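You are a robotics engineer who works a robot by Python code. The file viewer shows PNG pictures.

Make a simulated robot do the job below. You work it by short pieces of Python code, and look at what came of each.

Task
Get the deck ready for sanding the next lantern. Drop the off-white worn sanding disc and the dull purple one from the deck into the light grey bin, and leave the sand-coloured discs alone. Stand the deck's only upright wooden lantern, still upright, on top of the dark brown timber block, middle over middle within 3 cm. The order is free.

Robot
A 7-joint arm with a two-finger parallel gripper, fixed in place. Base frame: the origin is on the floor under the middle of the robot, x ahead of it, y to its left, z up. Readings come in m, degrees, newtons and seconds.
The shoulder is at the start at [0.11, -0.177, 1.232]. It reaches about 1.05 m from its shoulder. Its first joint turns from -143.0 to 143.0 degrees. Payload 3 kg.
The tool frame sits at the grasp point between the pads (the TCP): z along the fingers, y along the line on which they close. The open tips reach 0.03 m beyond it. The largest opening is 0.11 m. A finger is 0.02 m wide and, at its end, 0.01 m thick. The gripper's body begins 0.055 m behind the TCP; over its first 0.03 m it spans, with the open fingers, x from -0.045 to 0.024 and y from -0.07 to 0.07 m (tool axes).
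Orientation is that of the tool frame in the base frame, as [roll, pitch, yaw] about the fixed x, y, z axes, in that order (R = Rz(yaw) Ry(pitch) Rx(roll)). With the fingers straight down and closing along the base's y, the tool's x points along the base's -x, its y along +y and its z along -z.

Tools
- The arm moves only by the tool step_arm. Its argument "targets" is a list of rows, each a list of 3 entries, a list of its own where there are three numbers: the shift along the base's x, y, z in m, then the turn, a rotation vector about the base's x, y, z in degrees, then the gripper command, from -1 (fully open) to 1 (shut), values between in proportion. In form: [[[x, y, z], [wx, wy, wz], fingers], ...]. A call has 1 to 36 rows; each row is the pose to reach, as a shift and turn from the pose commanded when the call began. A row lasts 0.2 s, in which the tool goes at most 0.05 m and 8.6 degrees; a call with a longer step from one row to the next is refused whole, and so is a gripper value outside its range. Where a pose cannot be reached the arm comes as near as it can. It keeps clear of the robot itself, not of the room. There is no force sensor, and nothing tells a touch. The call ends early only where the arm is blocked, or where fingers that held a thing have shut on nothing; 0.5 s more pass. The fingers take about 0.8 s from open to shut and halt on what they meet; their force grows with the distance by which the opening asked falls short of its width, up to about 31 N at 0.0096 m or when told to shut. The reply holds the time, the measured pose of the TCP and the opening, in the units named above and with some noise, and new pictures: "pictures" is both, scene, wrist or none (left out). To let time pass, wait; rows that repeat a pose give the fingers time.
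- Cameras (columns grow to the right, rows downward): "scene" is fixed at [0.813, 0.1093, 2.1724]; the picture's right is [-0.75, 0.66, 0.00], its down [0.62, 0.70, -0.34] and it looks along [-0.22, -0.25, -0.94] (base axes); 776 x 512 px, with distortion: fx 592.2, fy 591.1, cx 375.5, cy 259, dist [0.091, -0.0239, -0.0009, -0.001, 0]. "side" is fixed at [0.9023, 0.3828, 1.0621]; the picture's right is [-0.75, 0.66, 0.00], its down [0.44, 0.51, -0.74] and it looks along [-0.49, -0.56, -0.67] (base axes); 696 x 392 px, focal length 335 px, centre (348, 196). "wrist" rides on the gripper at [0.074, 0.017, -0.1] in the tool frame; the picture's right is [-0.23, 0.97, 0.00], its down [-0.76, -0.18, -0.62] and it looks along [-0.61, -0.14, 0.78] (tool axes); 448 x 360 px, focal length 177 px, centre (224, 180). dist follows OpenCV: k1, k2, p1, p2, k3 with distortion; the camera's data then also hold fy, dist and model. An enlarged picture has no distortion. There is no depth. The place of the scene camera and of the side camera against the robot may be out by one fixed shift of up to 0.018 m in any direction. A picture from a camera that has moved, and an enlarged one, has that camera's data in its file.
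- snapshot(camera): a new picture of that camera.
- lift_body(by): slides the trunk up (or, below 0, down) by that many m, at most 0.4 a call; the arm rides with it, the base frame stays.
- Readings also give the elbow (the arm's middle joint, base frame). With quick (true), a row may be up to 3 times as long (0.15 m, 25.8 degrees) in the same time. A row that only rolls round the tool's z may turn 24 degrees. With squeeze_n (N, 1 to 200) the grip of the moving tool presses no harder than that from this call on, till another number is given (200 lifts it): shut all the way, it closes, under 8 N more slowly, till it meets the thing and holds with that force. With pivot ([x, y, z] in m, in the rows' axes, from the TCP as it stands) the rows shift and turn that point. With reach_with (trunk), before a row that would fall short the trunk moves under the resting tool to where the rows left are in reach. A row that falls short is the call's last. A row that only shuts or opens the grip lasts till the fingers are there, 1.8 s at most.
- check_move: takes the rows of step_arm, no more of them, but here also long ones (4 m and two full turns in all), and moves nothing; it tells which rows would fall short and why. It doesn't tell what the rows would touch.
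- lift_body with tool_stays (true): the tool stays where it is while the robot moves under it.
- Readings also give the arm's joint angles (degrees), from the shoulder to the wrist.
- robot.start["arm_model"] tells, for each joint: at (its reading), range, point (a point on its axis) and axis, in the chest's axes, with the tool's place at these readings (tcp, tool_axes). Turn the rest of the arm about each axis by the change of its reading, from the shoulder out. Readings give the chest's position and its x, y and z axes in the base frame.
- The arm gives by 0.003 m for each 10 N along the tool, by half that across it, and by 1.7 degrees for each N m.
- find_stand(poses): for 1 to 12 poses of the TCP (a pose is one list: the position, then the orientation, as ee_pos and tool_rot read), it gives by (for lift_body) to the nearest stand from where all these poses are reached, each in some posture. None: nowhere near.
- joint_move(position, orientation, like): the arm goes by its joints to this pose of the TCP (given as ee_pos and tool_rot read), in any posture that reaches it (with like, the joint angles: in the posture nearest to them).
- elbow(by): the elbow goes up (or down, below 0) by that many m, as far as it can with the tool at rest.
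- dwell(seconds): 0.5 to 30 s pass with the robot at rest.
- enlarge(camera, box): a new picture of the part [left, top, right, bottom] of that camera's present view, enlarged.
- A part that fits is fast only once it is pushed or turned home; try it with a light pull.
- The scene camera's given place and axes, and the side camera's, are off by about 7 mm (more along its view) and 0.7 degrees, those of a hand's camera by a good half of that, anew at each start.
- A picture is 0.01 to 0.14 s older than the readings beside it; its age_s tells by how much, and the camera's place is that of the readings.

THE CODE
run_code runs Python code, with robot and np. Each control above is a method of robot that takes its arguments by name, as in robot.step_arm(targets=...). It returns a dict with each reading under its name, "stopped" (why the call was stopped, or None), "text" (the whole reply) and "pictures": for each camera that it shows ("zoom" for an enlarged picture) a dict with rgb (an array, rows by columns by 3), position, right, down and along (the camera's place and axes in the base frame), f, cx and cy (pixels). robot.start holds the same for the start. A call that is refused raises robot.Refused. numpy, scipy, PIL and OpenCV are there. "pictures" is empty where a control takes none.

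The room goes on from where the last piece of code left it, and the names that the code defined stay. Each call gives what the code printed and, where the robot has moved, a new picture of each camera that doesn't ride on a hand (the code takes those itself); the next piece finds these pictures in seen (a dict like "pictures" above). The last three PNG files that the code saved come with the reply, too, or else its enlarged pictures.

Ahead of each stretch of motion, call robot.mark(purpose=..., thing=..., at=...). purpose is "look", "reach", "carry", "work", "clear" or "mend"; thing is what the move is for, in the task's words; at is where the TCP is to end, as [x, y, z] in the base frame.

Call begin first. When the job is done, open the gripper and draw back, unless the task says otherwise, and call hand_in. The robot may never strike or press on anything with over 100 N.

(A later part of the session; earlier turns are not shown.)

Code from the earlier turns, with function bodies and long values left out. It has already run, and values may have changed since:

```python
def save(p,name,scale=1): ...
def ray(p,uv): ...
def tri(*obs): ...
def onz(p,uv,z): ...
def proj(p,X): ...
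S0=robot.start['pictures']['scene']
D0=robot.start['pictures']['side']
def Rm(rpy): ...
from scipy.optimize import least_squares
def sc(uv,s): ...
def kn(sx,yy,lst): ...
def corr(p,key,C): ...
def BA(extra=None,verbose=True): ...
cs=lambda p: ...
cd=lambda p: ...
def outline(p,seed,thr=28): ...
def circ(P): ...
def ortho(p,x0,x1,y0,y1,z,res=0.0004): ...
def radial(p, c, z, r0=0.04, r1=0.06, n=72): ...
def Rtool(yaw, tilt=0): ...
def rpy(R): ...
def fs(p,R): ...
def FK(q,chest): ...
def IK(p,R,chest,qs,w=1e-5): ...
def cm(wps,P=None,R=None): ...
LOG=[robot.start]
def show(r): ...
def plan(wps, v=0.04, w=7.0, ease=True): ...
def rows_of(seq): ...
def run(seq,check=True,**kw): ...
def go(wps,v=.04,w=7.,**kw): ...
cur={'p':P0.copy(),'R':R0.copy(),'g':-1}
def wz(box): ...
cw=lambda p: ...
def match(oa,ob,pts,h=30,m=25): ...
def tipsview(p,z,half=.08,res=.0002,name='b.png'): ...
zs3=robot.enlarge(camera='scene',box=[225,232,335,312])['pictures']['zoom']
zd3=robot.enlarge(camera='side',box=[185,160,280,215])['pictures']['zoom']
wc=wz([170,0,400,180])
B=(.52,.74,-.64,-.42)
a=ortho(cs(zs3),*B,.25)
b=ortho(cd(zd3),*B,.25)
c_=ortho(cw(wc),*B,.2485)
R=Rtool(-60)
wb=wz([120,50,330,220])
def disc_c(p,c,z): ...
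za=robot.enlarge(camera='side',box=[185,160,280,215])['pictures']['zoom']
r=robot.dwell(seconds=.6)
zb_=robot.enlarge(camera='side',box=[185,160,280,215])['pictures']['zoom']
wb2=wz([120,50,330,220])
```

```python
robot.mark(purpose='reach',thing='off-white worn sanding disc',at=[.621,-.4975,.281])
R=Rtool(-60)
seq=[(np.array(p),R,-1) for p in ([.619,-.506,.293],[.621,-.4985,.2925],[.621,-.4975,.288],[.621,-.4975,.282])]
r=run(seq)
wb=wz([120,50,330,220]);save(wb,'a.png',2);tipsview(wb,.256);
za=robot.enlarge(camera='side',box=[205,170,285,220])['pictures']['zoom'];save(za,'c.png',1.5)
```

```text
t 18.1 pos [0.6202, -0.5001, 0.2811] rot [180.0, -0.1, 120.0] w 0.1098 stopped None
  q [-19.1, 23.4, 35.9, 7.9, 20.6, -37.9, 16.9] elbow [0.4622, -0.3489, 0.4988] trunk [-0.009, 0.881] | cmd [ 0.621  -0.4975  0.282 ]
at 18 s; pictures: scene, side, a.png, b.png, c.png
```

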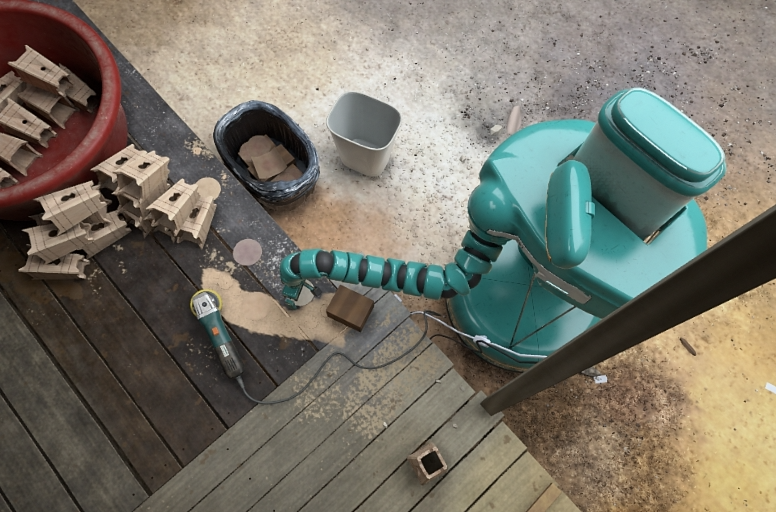

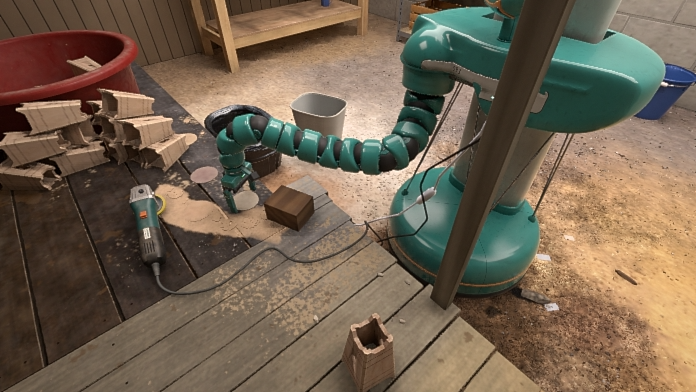

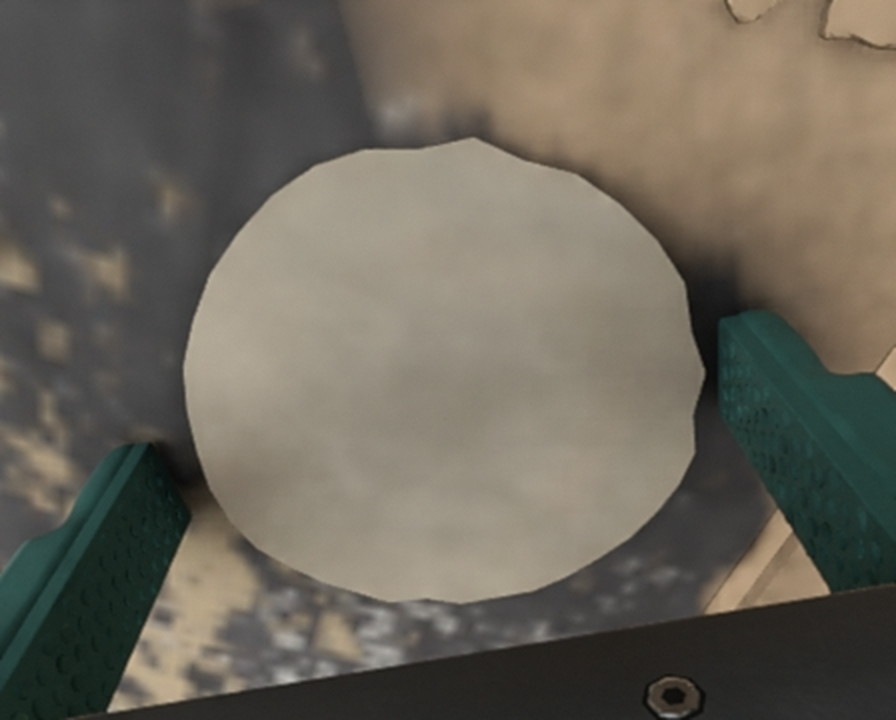

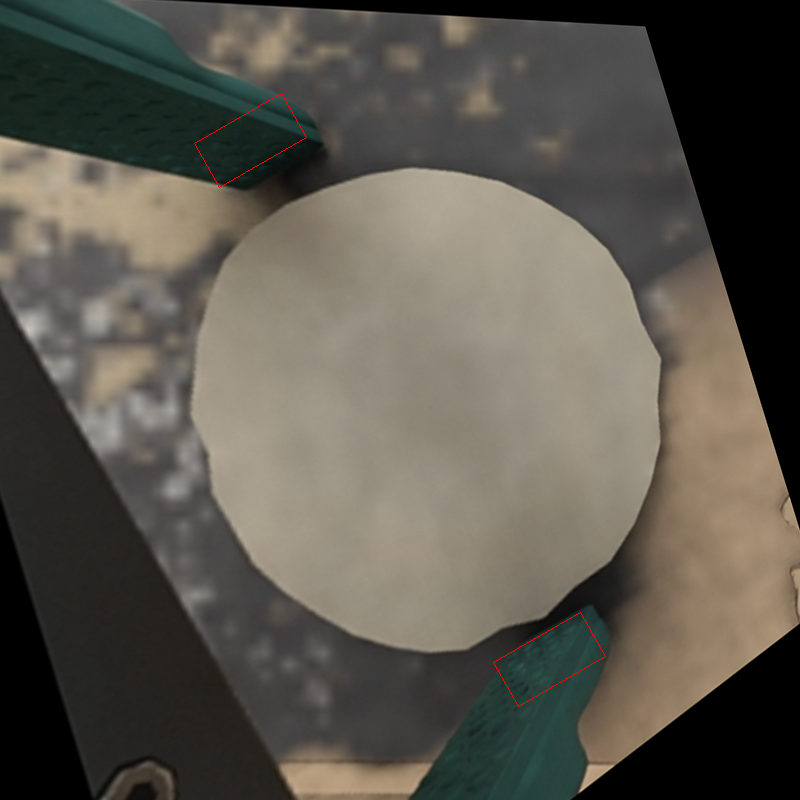

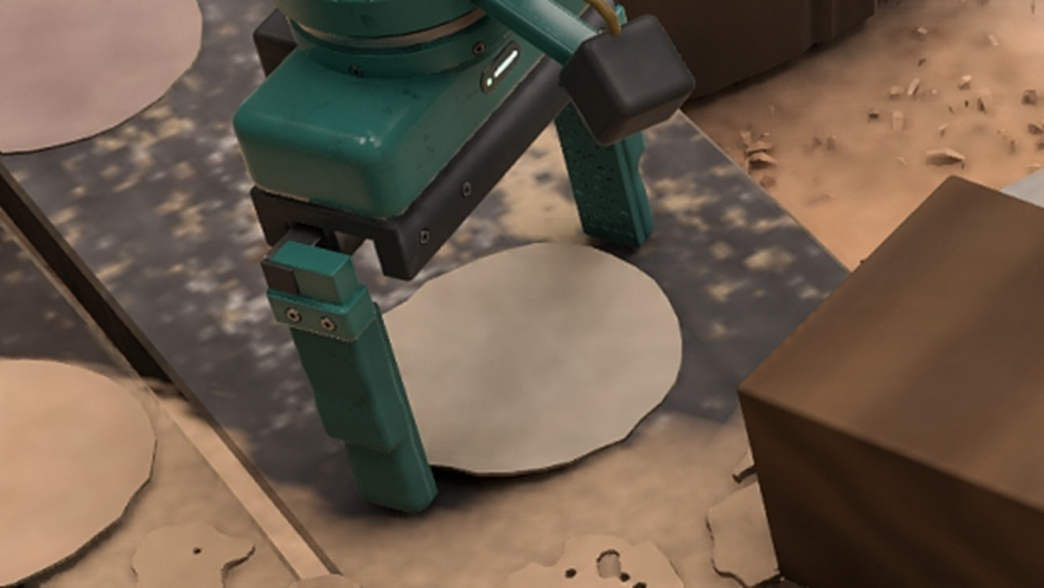

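```python
r=run([(cur['p'].copy(),cur['R'],1)],squeeze_n=10,check=False)
wb=wz([120,50,330,220]);save(wb,'a.png',2)
za=robot.enlarge(camera='side',box=[205,170,285,220])['pictures']['zoom'];save(za,'c.png',1.5)
print('black bin',tri((cs(S0),(266,148)),(cd(D0),(243,126))))
for uv in [(216,135),(255,101),(318,165),(290,200),(240,180)]: print(onz(cs(S0),uv,.25))
wps=[([.612,-.52,.325],Rtool(-60),1),([.50,-.64,.37],Rtool(-66,4),1),([.29,-.77,.38],Rtool(-80,8),1),([.028,-.84,.36],Rtool(-97,12),1)]
seq=plan(wps,v=.04);print(len(seq),robot.check_move(targets=rows_of(seq))['text'])
```

```text
t 19.7 pos [0.6201, -0.4998, 0.2814] rot [-180.0, -0.1, 120.0] w 0.0968 stopped None
  q [-19.1, 23.4, 36.0, 7.9, 20.6, -37.9, 16.9] elbow [0.4658, -0.3496, 0.4928] trunk [-0.009, 0.881] | cmd [ 0.621  -0.4975  0.282 ]
black bin (array([ 0.3489, -1.0403,  0.198 ]), [0.0013, 0.0013])
[ 0.4661 -1.1739  0.25  ]
[ 0.2678 -1.1957  0.25  ]
[ 0.2647 -0.8305  0.25  ]
[ 0.4297 -0.7885  0.25  ]
[ 0.5137 -0.9689  0.25  ]
20 would fall short: row 5, 6, 7, 8, 9, 10, 11, 12, 13, 14, 15, 16, 17, 18, 19, 20 (row 5: joint 3, 6 at its end (1 is at the shoulder); short by 0.03 m and 1.0 degrees; another posture of the arm reaches the last pose; with reach_with the robot looks for a place from which the rows are in reach)
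at 20 s; pictures: scene, side, a.png, c.png
```

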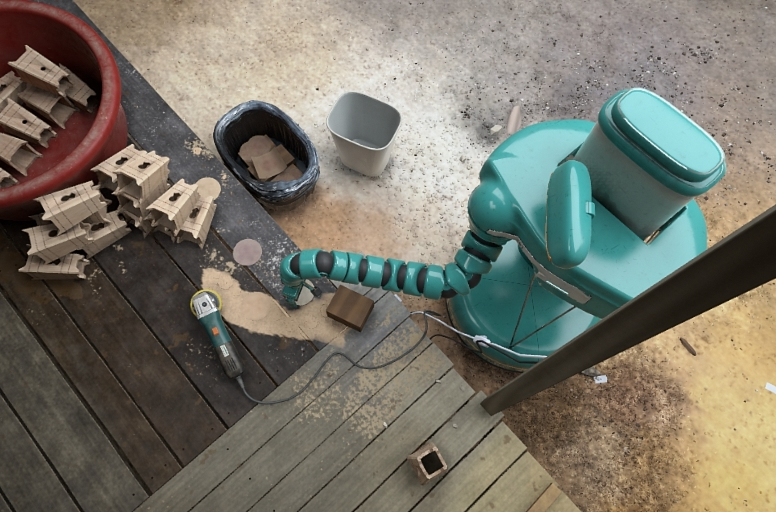

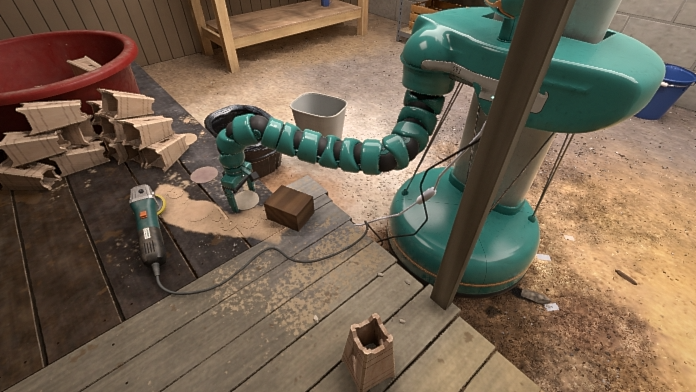

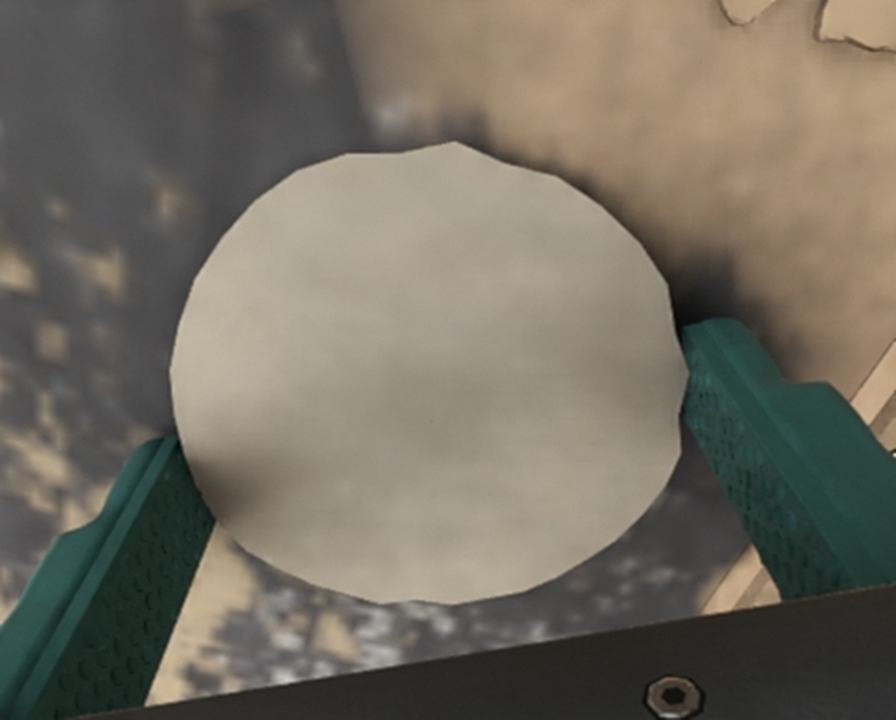

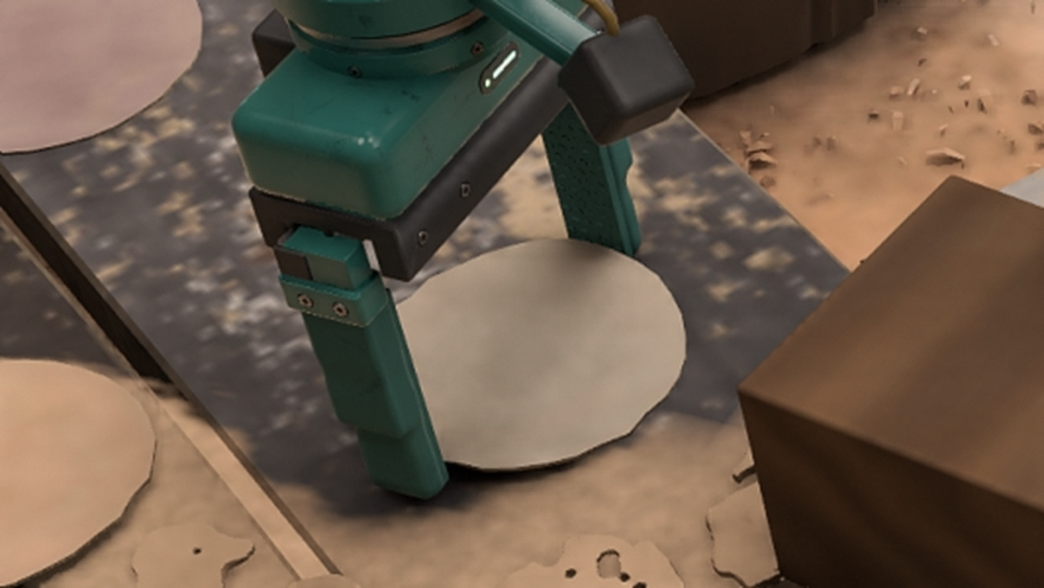

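```python
wps=[([.622,-.515,.32],Rtool(-60,7),1),([.535,-.66,.365],Rtool(-64,15),1),([.31,-.80,.375],Rtool(-78,17),1),([.028,-.84,.35],Rtool(-97,14),1)]
seq=plan(wps,v=.036);print(len(seq))
robot.mark(purpose='carry',thing='off-white worn sanding disc',at=[.028,-.84,.35])
r=run(seq)
if r:
    w_=robot.snapshot(camera='wrist')['pictures']['wrist'];save(w_,'a.png',2)
```

```text
23
NOT RUN would fall short: row 2 (row 2: joint 3, 6 at its end (1 is at the shoulder); short by 0.019 m and 3.0 degrees; another posture of the arm reaches the last pose; with reach_with the robot looks for a place from which the rows are in reach)
at 20 s; pictures: scene, side
```

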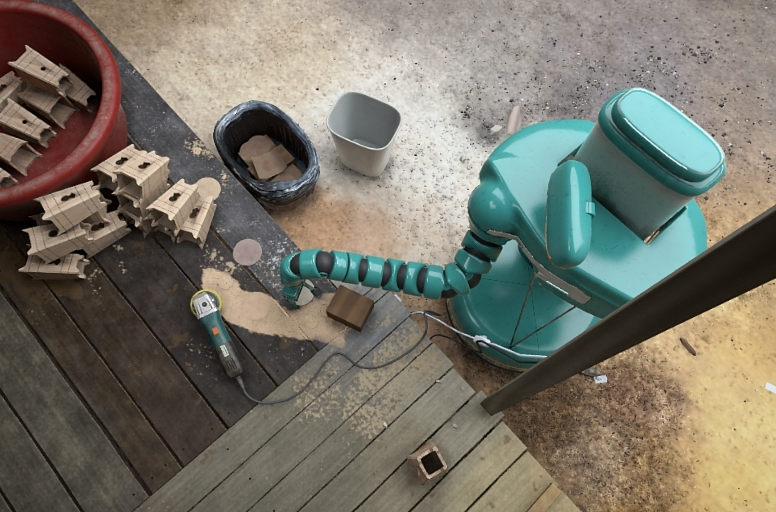

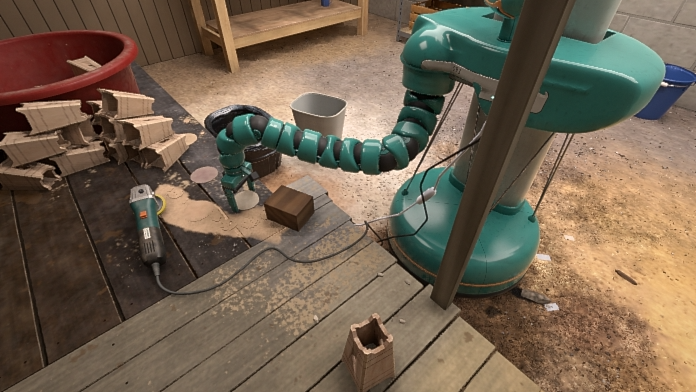

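```python
def pol(r_,a,z): return [.112+r_*np.cos(np.radians(a)),-.176+r_*np.sin(np.radians(a)),z]
for t1,t2,rr in ((0,4,.66),(1,6,.67),(2,8,.68),(0,0,.655)):
    wps=[([.624,-.522,.315],Rtool(-60,t1),1),(pol(rr-.005,-47,.355),Rtool(-66,t2),1),(pol(rr,-72,.365),Rtool(-81,t2),1),([.027,-.843,.35],Rtool(-97,t2),1)]
    seq=plan(wps,v=.036);print(t1,t2,rr,len(seq),robot.check_move(targets=rows_of(seq))['text'][:150])
```

```text
0 4 0.66 23 every row is in reach
1 6 0.67 23 every row is in reach
2 8 0.68 24 every row is in reach
0 0 0.655 23 every row is in reach
at 20 s; pictures: scene, side
```

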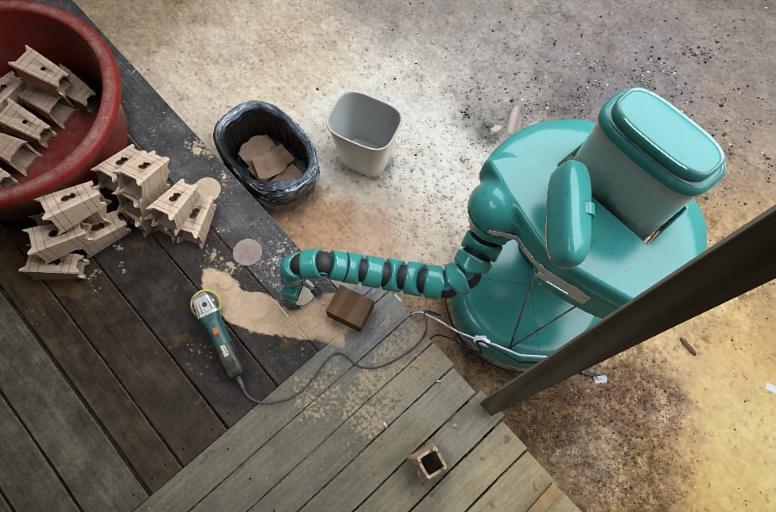

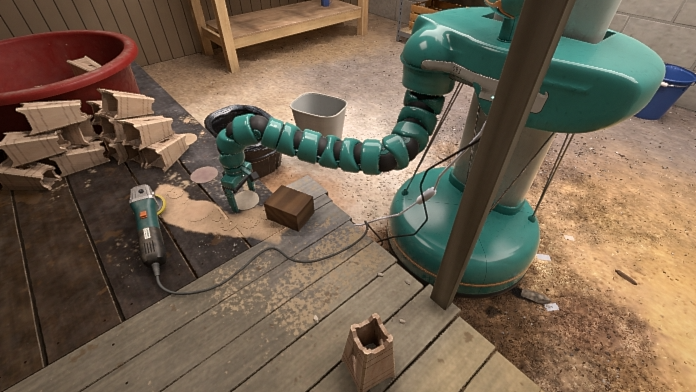

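```python
t1,t2,rr=0,5,.665
wps=[([.624,-.518,.315],Rtool(-60,t1),1),(pol(rr-.005,-47,.355),Rtool(-66,t2),1),(pol(rr,-72,.365),Rtool(-81,t2),1),([.027,-.843,.345],Rtool(-97,t2),1)]
robot.mark(purpose='carry',thing='off-white worn sanding disc',at=[.027,-.843,.345])
r=go(wps,v=.036)
if r:
    w_=robot.snapshot(camera='wrist')['pictures']['wrist'];save(w_,'a.png',2)
```

```text
t 24.8 pos [0.0269, -0.8436, 0.3451] rot [179.9, 4.9, 82.8] w 0.0967 stopped None
  q [58.7, 33.4, 25.8, 1.2, -6.8, -32.1, -14.0] elbow [0.1067, -0.6182, 0.5924] trunk [-0.009, 0.881] | cmd [ 0.027 -0.843  0.345]
at 25 s; pictures: scene, side, a.png
```

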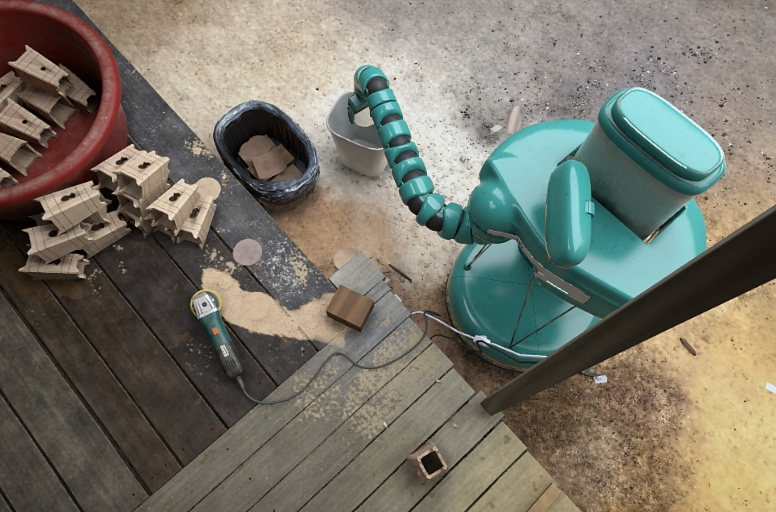

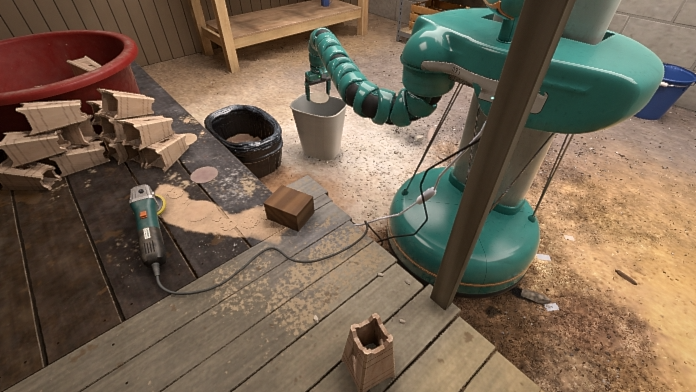

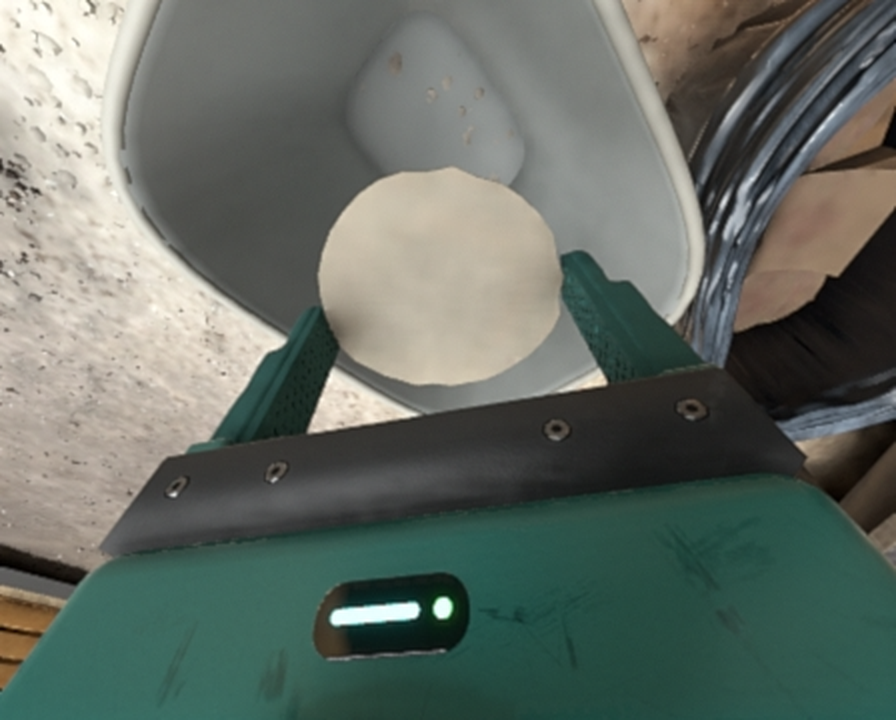

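```python
robot.mark(purpose='clear',thing='off-white worn sanding disc',at=[.027,-.843,.345])
r=run([(cur['p'].copy(),cur['R'],-1)],check=False)
w_=robot.snapshot(camera='wrist')['pictures']['wrist'];save(w_,'a.png',2)
zp=robot.enlarge(camera='scene',box=[150,165,300,285])['pictures']['zoom'];zq=robot.enlarge(camera='side',box=[120,110,250,195])['pictures']['zoom']
save(zp,'b.png');save(zq,'c.png')
for t in (23,25,27):
    R=Rtool(-45,t);pg=np.array([.6635,-.729,.248])-R@[0.01,0,.03]
    wps=[(pol(.69,-76,.36),Rtool(-76,11),-1),(pol(.755,-54,.34),Rtool(-54,t-2),-1),(pg+[0,0,.022],R,-1)]
    seq=plan(wps,v=.042)+[(pg-[0,0,.002],R,-1)];print(t,pg,len(seq),robot.check_move(targets=rows_of(seq))['text'][:150])
```

```text
t 25.5 pos [0.0258, -0.8448, 0.344] rot [-179.9, 4.8, 82.9] w 0.1096 stopped None
  q [58.8, 33.4, 25.7, 1.2, -6.8, -32.1, -14.1] elbow [0.1051, -0.6182, 0.596] trunk [-0.009, 0.881] | cmd [ 0.027 -0.843  0.345]
23 [ 0.6617 -0.7272  0.2795] 18 every row is in reach
25 [ 0.6609 -0.7264  0.2794] 18 every row is in reach
27 [ 0.6602 -0.7257  0.2793] 18 every row is in reach
at 26 s; pictures: scene, side, a.png, b.png, c.png
```

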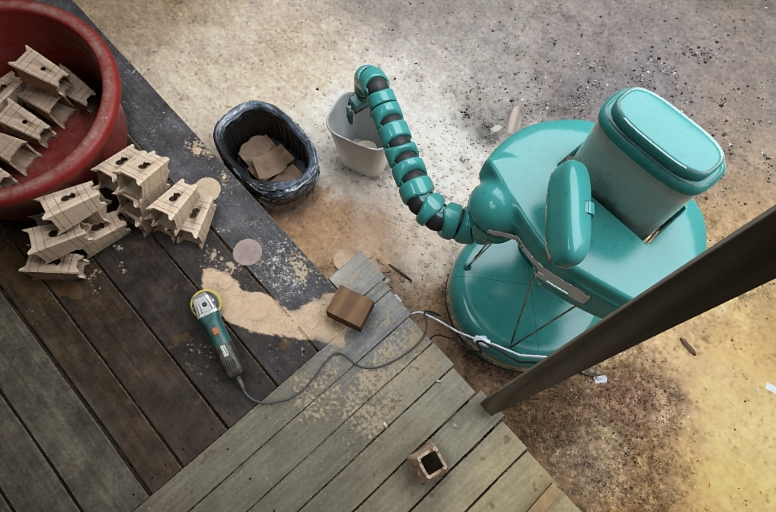

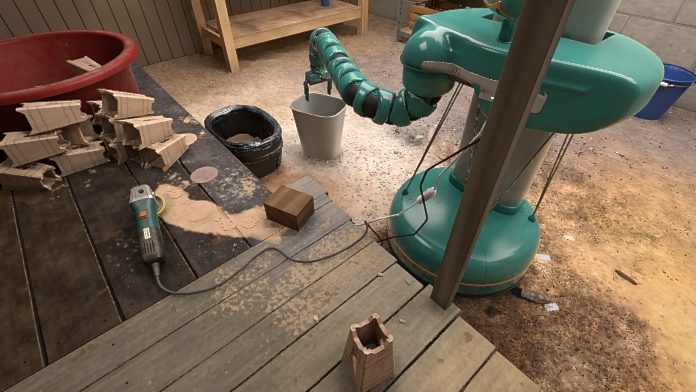

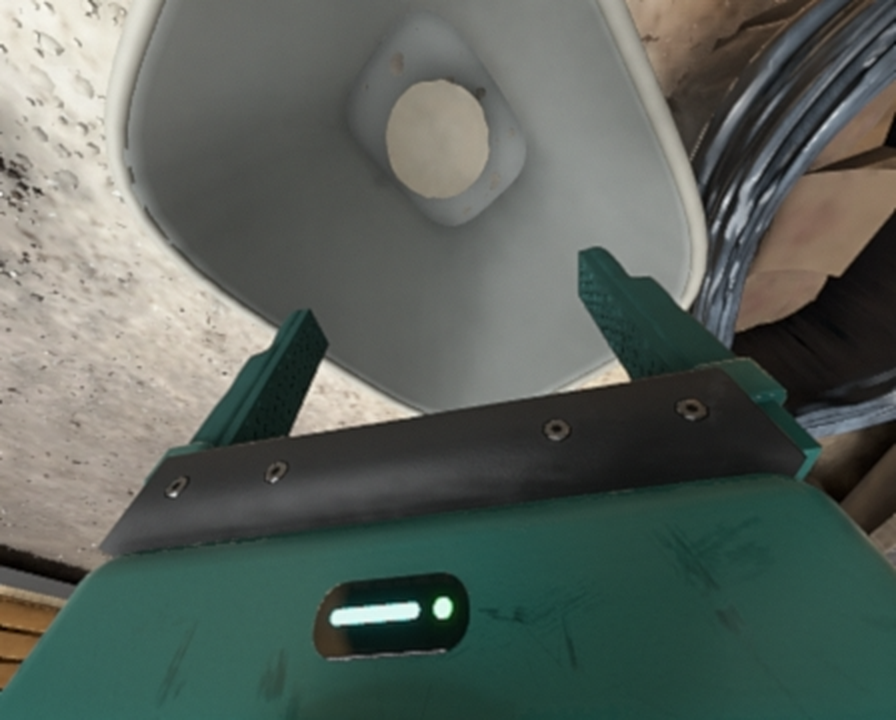

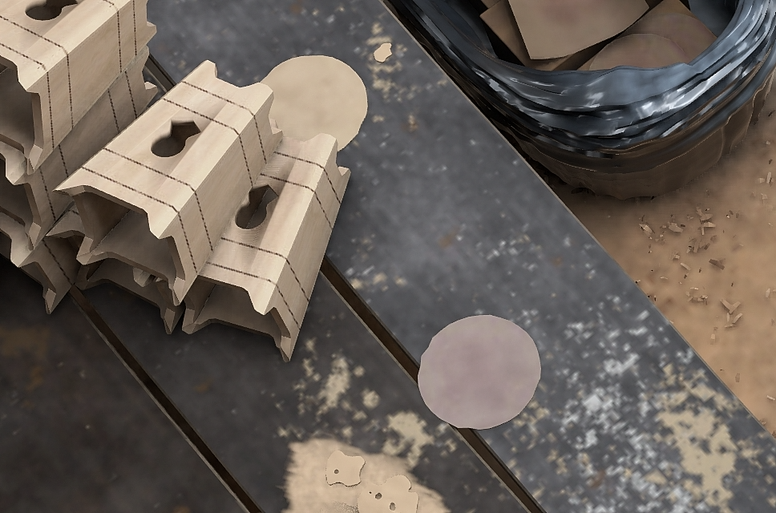

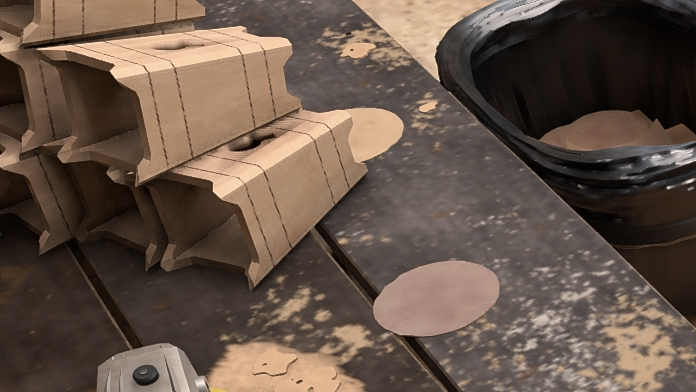

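```python
t=24
R=Rtool(-45,t);pg=np.array([.6635,-.729,.248])-R@[0.01,0,.03]
robot.mark(purpose='reach',thing='dull purple sanding disc',at=[float(a) for a in pg])
wps=[(pol(.69,-76,.355),Rtool(-76,11),-1),(pol(.75,-54,.335),Rtool(-54,t-2),-1),(pg+[0,0,.016],R,-1)]
r=go(wps,v=.04)
wb=wz([120,50,330,220]);save(wb,'a.png',2);tipsview(wb,.2495);
za=robot.enlarge(camera='side',box=[170,145,240,195])['pictures']['zoom'];save(za,'c.png',1.5)
```

```text
t 29.6 pos [0.6607, -0.7285, 0.2936] rot [179.9, 24.0, 134.9] w 0.1096 stopped None
  q [24.0, 30.2, 14.4, 0.6, 3.0, -23.0, -8.2] elbow [0.4591, -0.4886, 0.5336] trunk [-0.009, 0.881] | cmd [ 0.6613 -0.7268  0.2955]
at 30 s; pictures: scene, side, a.png, b.png, c.png
```

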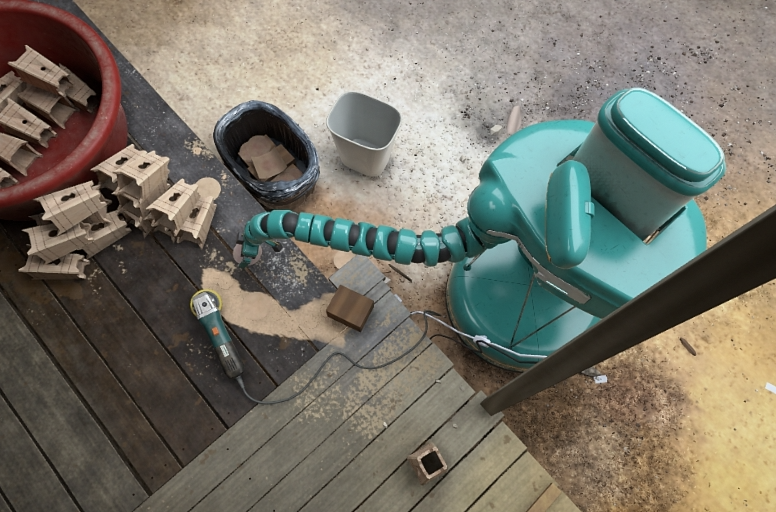

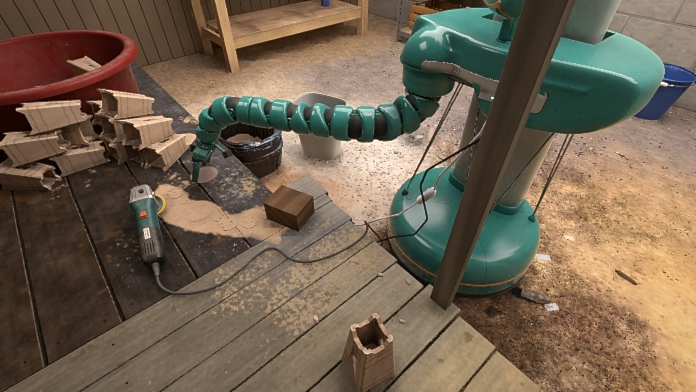

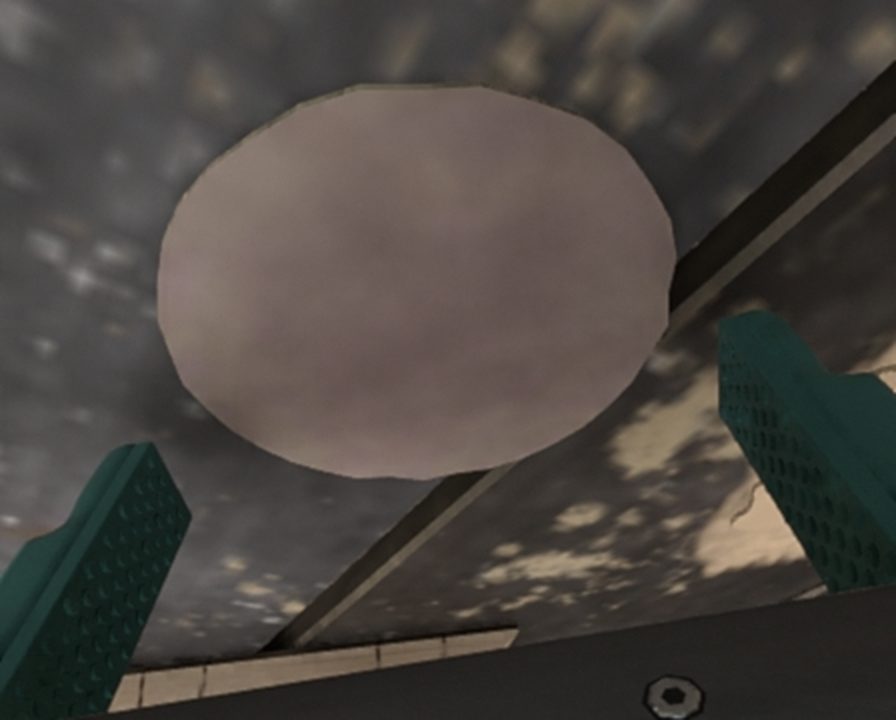

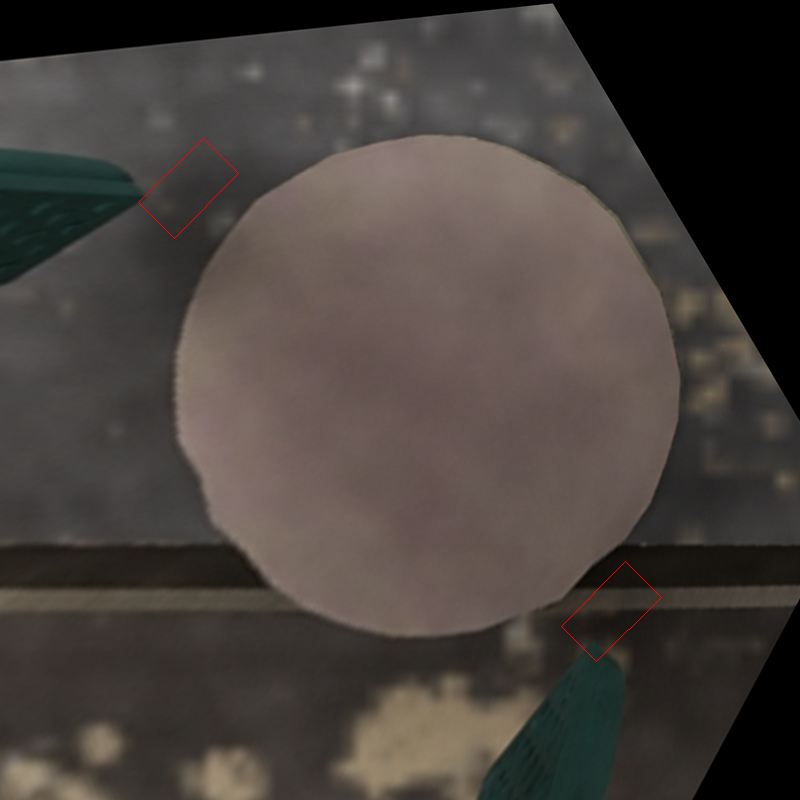

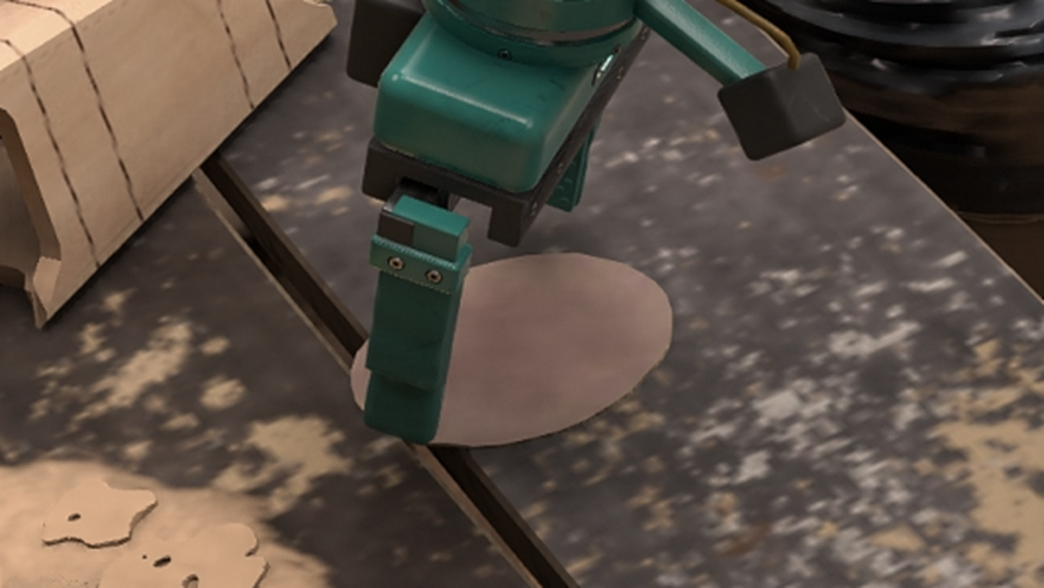

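```python
r=LOG[-1];P=np.array(r['ee_pos']);Rn=Rm(r['tool_rot'])
for s in(-1,1):
    for a in (.01,-.01): print(s,a,2*proj(cw(wb),P+Rn@[a,s*.0548,.03])+.5,P+Rn@[a,s*.0548,.03])
wf=wz([90,0,360,220])
B=(.53,.79,-.82,-.58);zsf=cs(zp)
oa=ortho(zsf,*B,.25)
pts=[(r_,c_) for r_ in range(60,620,40) for c_ in range(60,560,40) if np.hypot(r_-335,c_-222)>165]
for z in (.247,.2485,.25):
    ob=ortho(cw(wf),*B,z);M=np.array([m for m in match(oa,ob,pts,h=24,m=22) if m[4]>.85 and m[0]<385])
    A=np.zeros((2*len(M),4));A[0::2]=np.c_[np.ones(len(M)),np.zeros(len(M)),M[:,0]-335,-(M[:,1]-222)];A[1::2]=np.c_[np.zeros(len(M)),np.ones(len(M)),M[:,1]-222,M[:,0]-335]
    s=least_squares(lambda x:A@x-M[:,2:4].ravel(),np.zeros(4),loss='soft_l1',f_scale=.5);print(z,len(M),s.x,np.std(s.fun))
save(np.hstack([oa,ob]),'a.png')
save(wz([270,110,320,155]),'b.png',2)
```

```text
-1 0.01 [146.6288 435.4323] [ 0.6241 -0.7693  0.262 ]
-1 -0.01 [189.8362 515.0034] [ 0.637  -0.7823  0.2702]
1 0.01 [711.2463 315.2819] [ 0.7017 -0.6919  0.2622]
1 -0.01 [711.8871 413.1882] [ 0.7146 -0.7049  0.2703]
0.247 5 [ 8.3972 -4.6149  0.0259 -0.0041] 0.37932250562488123
0.2485 4 [ 6.2697 -1.7229  0.0117 -0.005 ] 0.27639615788123867
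0.25 4 [ 3.9597  1.8828 -0.0028 -0.0053] 0.2930010684623458
at 30 s; pictures: a.png, b.png
```

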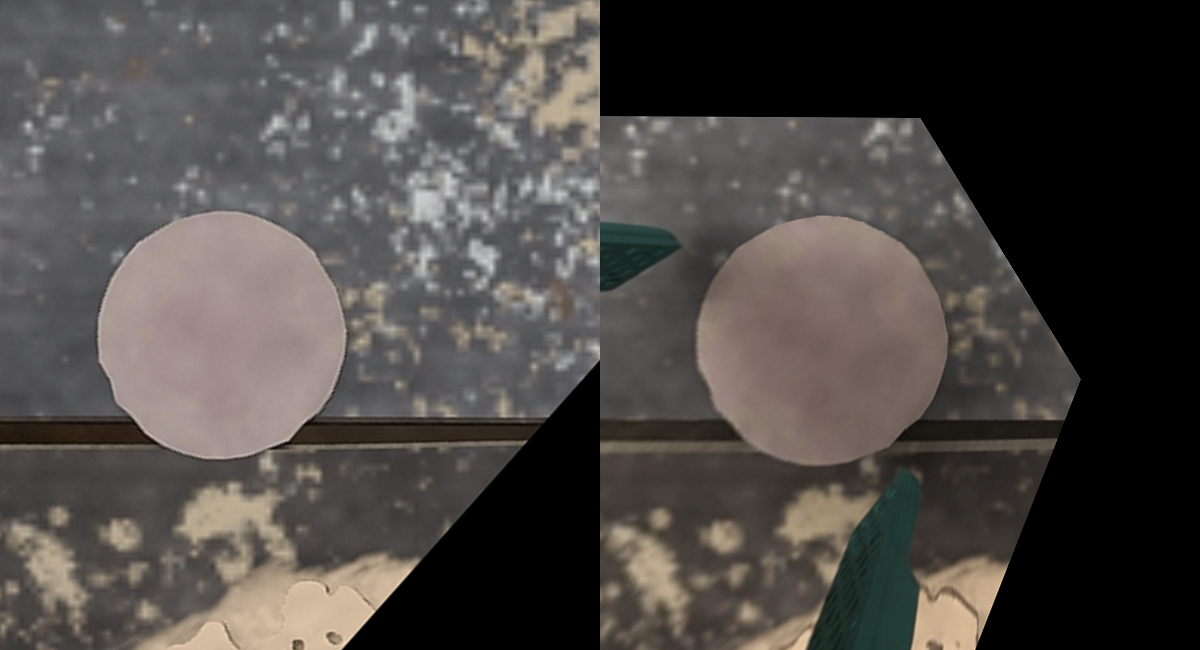

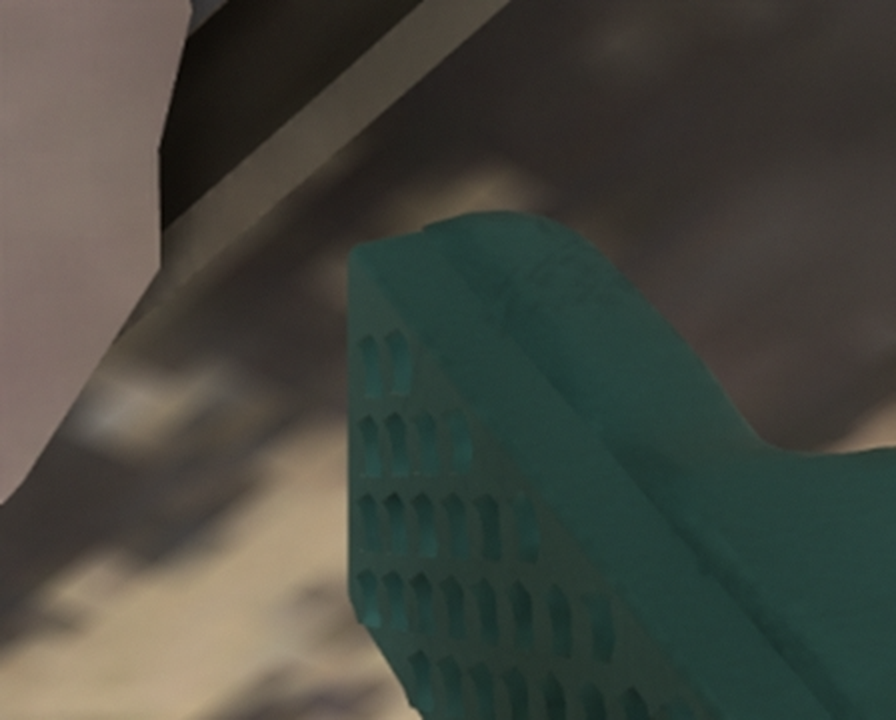

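```python
p0=cur['p'].copy();R=cur['R']
seq=[(p0+[.0012,.0008,-.006],R,-1),(p0+[.0012,.0008,-.011],R,-1),(p0+[.0012,.0008,-.014],R,-1)]
r=run(seq)
P=np.array(r['ee_pos']);Rn=Rm(r['tool_rot']);print([P+Rn@[.01,s*.0548,.03] for s in(-1,1)])
wb=wz([120,50,330,220]);save(wb,'a.png',2);tipsview(wb,.2505);
za=robot.enlarge(camera='side',box=[175,150,235,195])['pictures']['zoom'];save(za,'c.png',1.5)
```

```text
t 30.6 pos [0.663, -0.7269, 0.2824] rot [180.0, 24.0, 135.0] w 0.1096 stopped None
  q [25.2, 30.0, 13.5, 0.3, 3.1, -22.4, -7.7] elbow [0.4613, -0.4907, 0.5281] trunk [-0.009, 0.881] | cmd [ 0.6625 -0.726   0.2815]
[array([ 0.6264, -0.7678,  0.2509]), array([ 0.7039, -0.6903,  0.2509])]
at 31 s; pictures: scene, side, a.png, b.png, c.png
```

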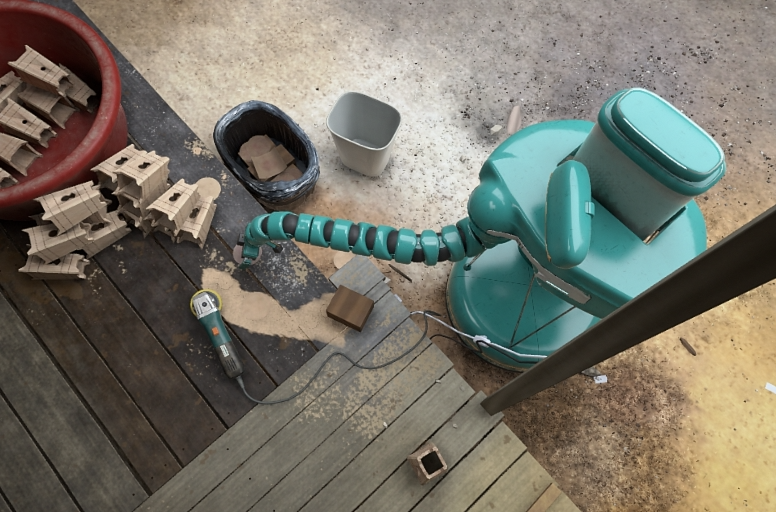

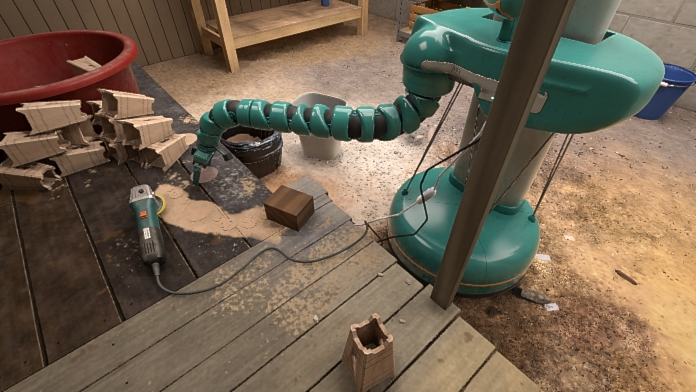

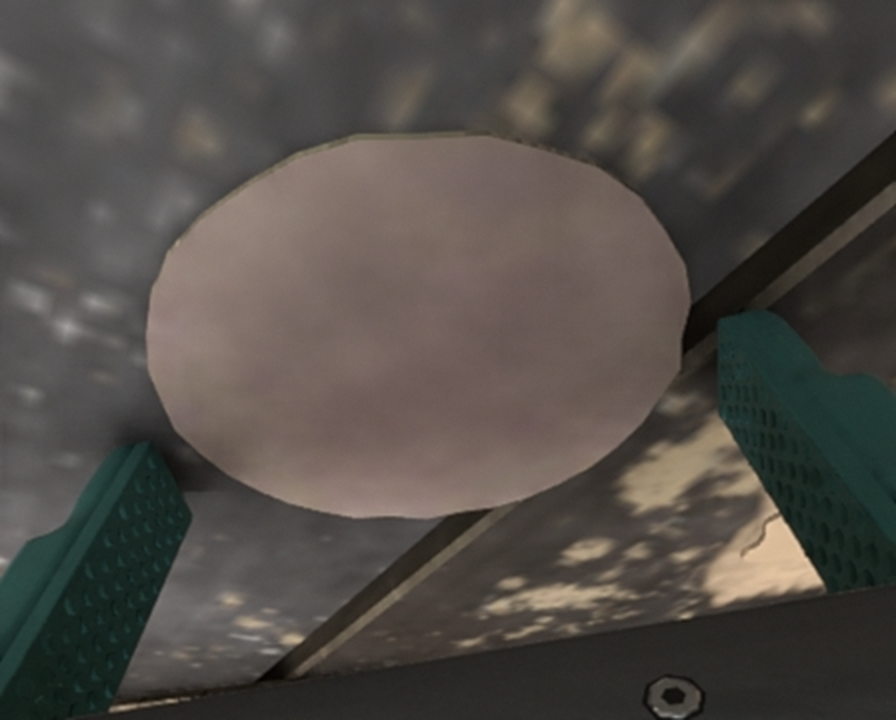

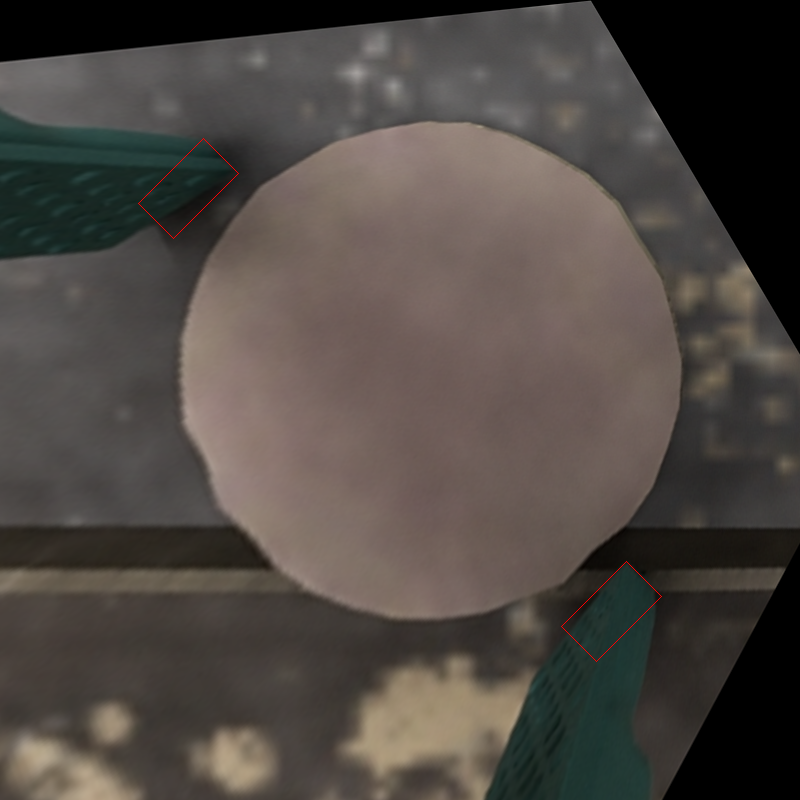

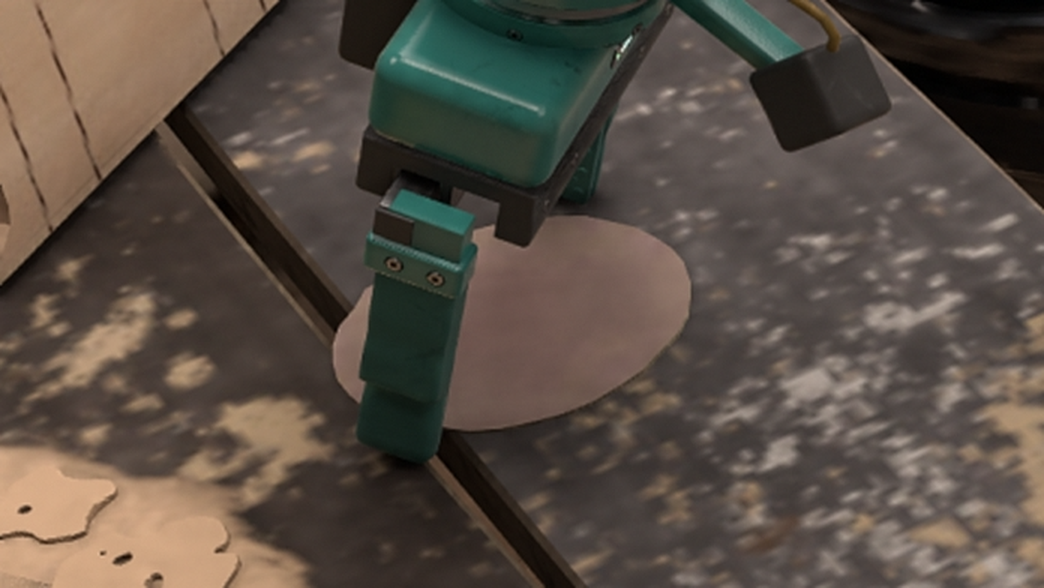

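```python
p0=cur['p']+[0,0,-.002];R=cur['R']
r=run([(p0,R,-1),(p0,R,1)],squeeze_n=10)
P=np.array(r['ee_pos']);Rn=Rm(r['tool_rot']);print([P+Rn@[.01,s*.0548,.03] for s in(-1,1)])
wb=wz([120,50,330,220]);save(wb,'a.png',2);tipsview(wb,.2505);
za=robot.enlarge(camera='side',box=[175,150,235,195])['pictures']['zoom'];save(za,'c.png',1.5)
```

```text
t 32.3 pos [0.6627, -0.7272, 0.2824] rot [180.0, 24.1, 135.0] w 0.0981 stopped None
  q [25.1, 29.9, 13.5, 0.3, 3.2, -22.4, -7.8] elbow [0.4613, -0.4907, 0.5281] trunk [-0.009, 0.881] | cmd [ 0.6625 -0.726   0.2795]
[array([ 0.6262, -0.7682,  0.2509]), array([ 0.7037, -0.6907,  0.2509])]
at 32 s; pictures: scene, side, a.png, b.png, c.png
```

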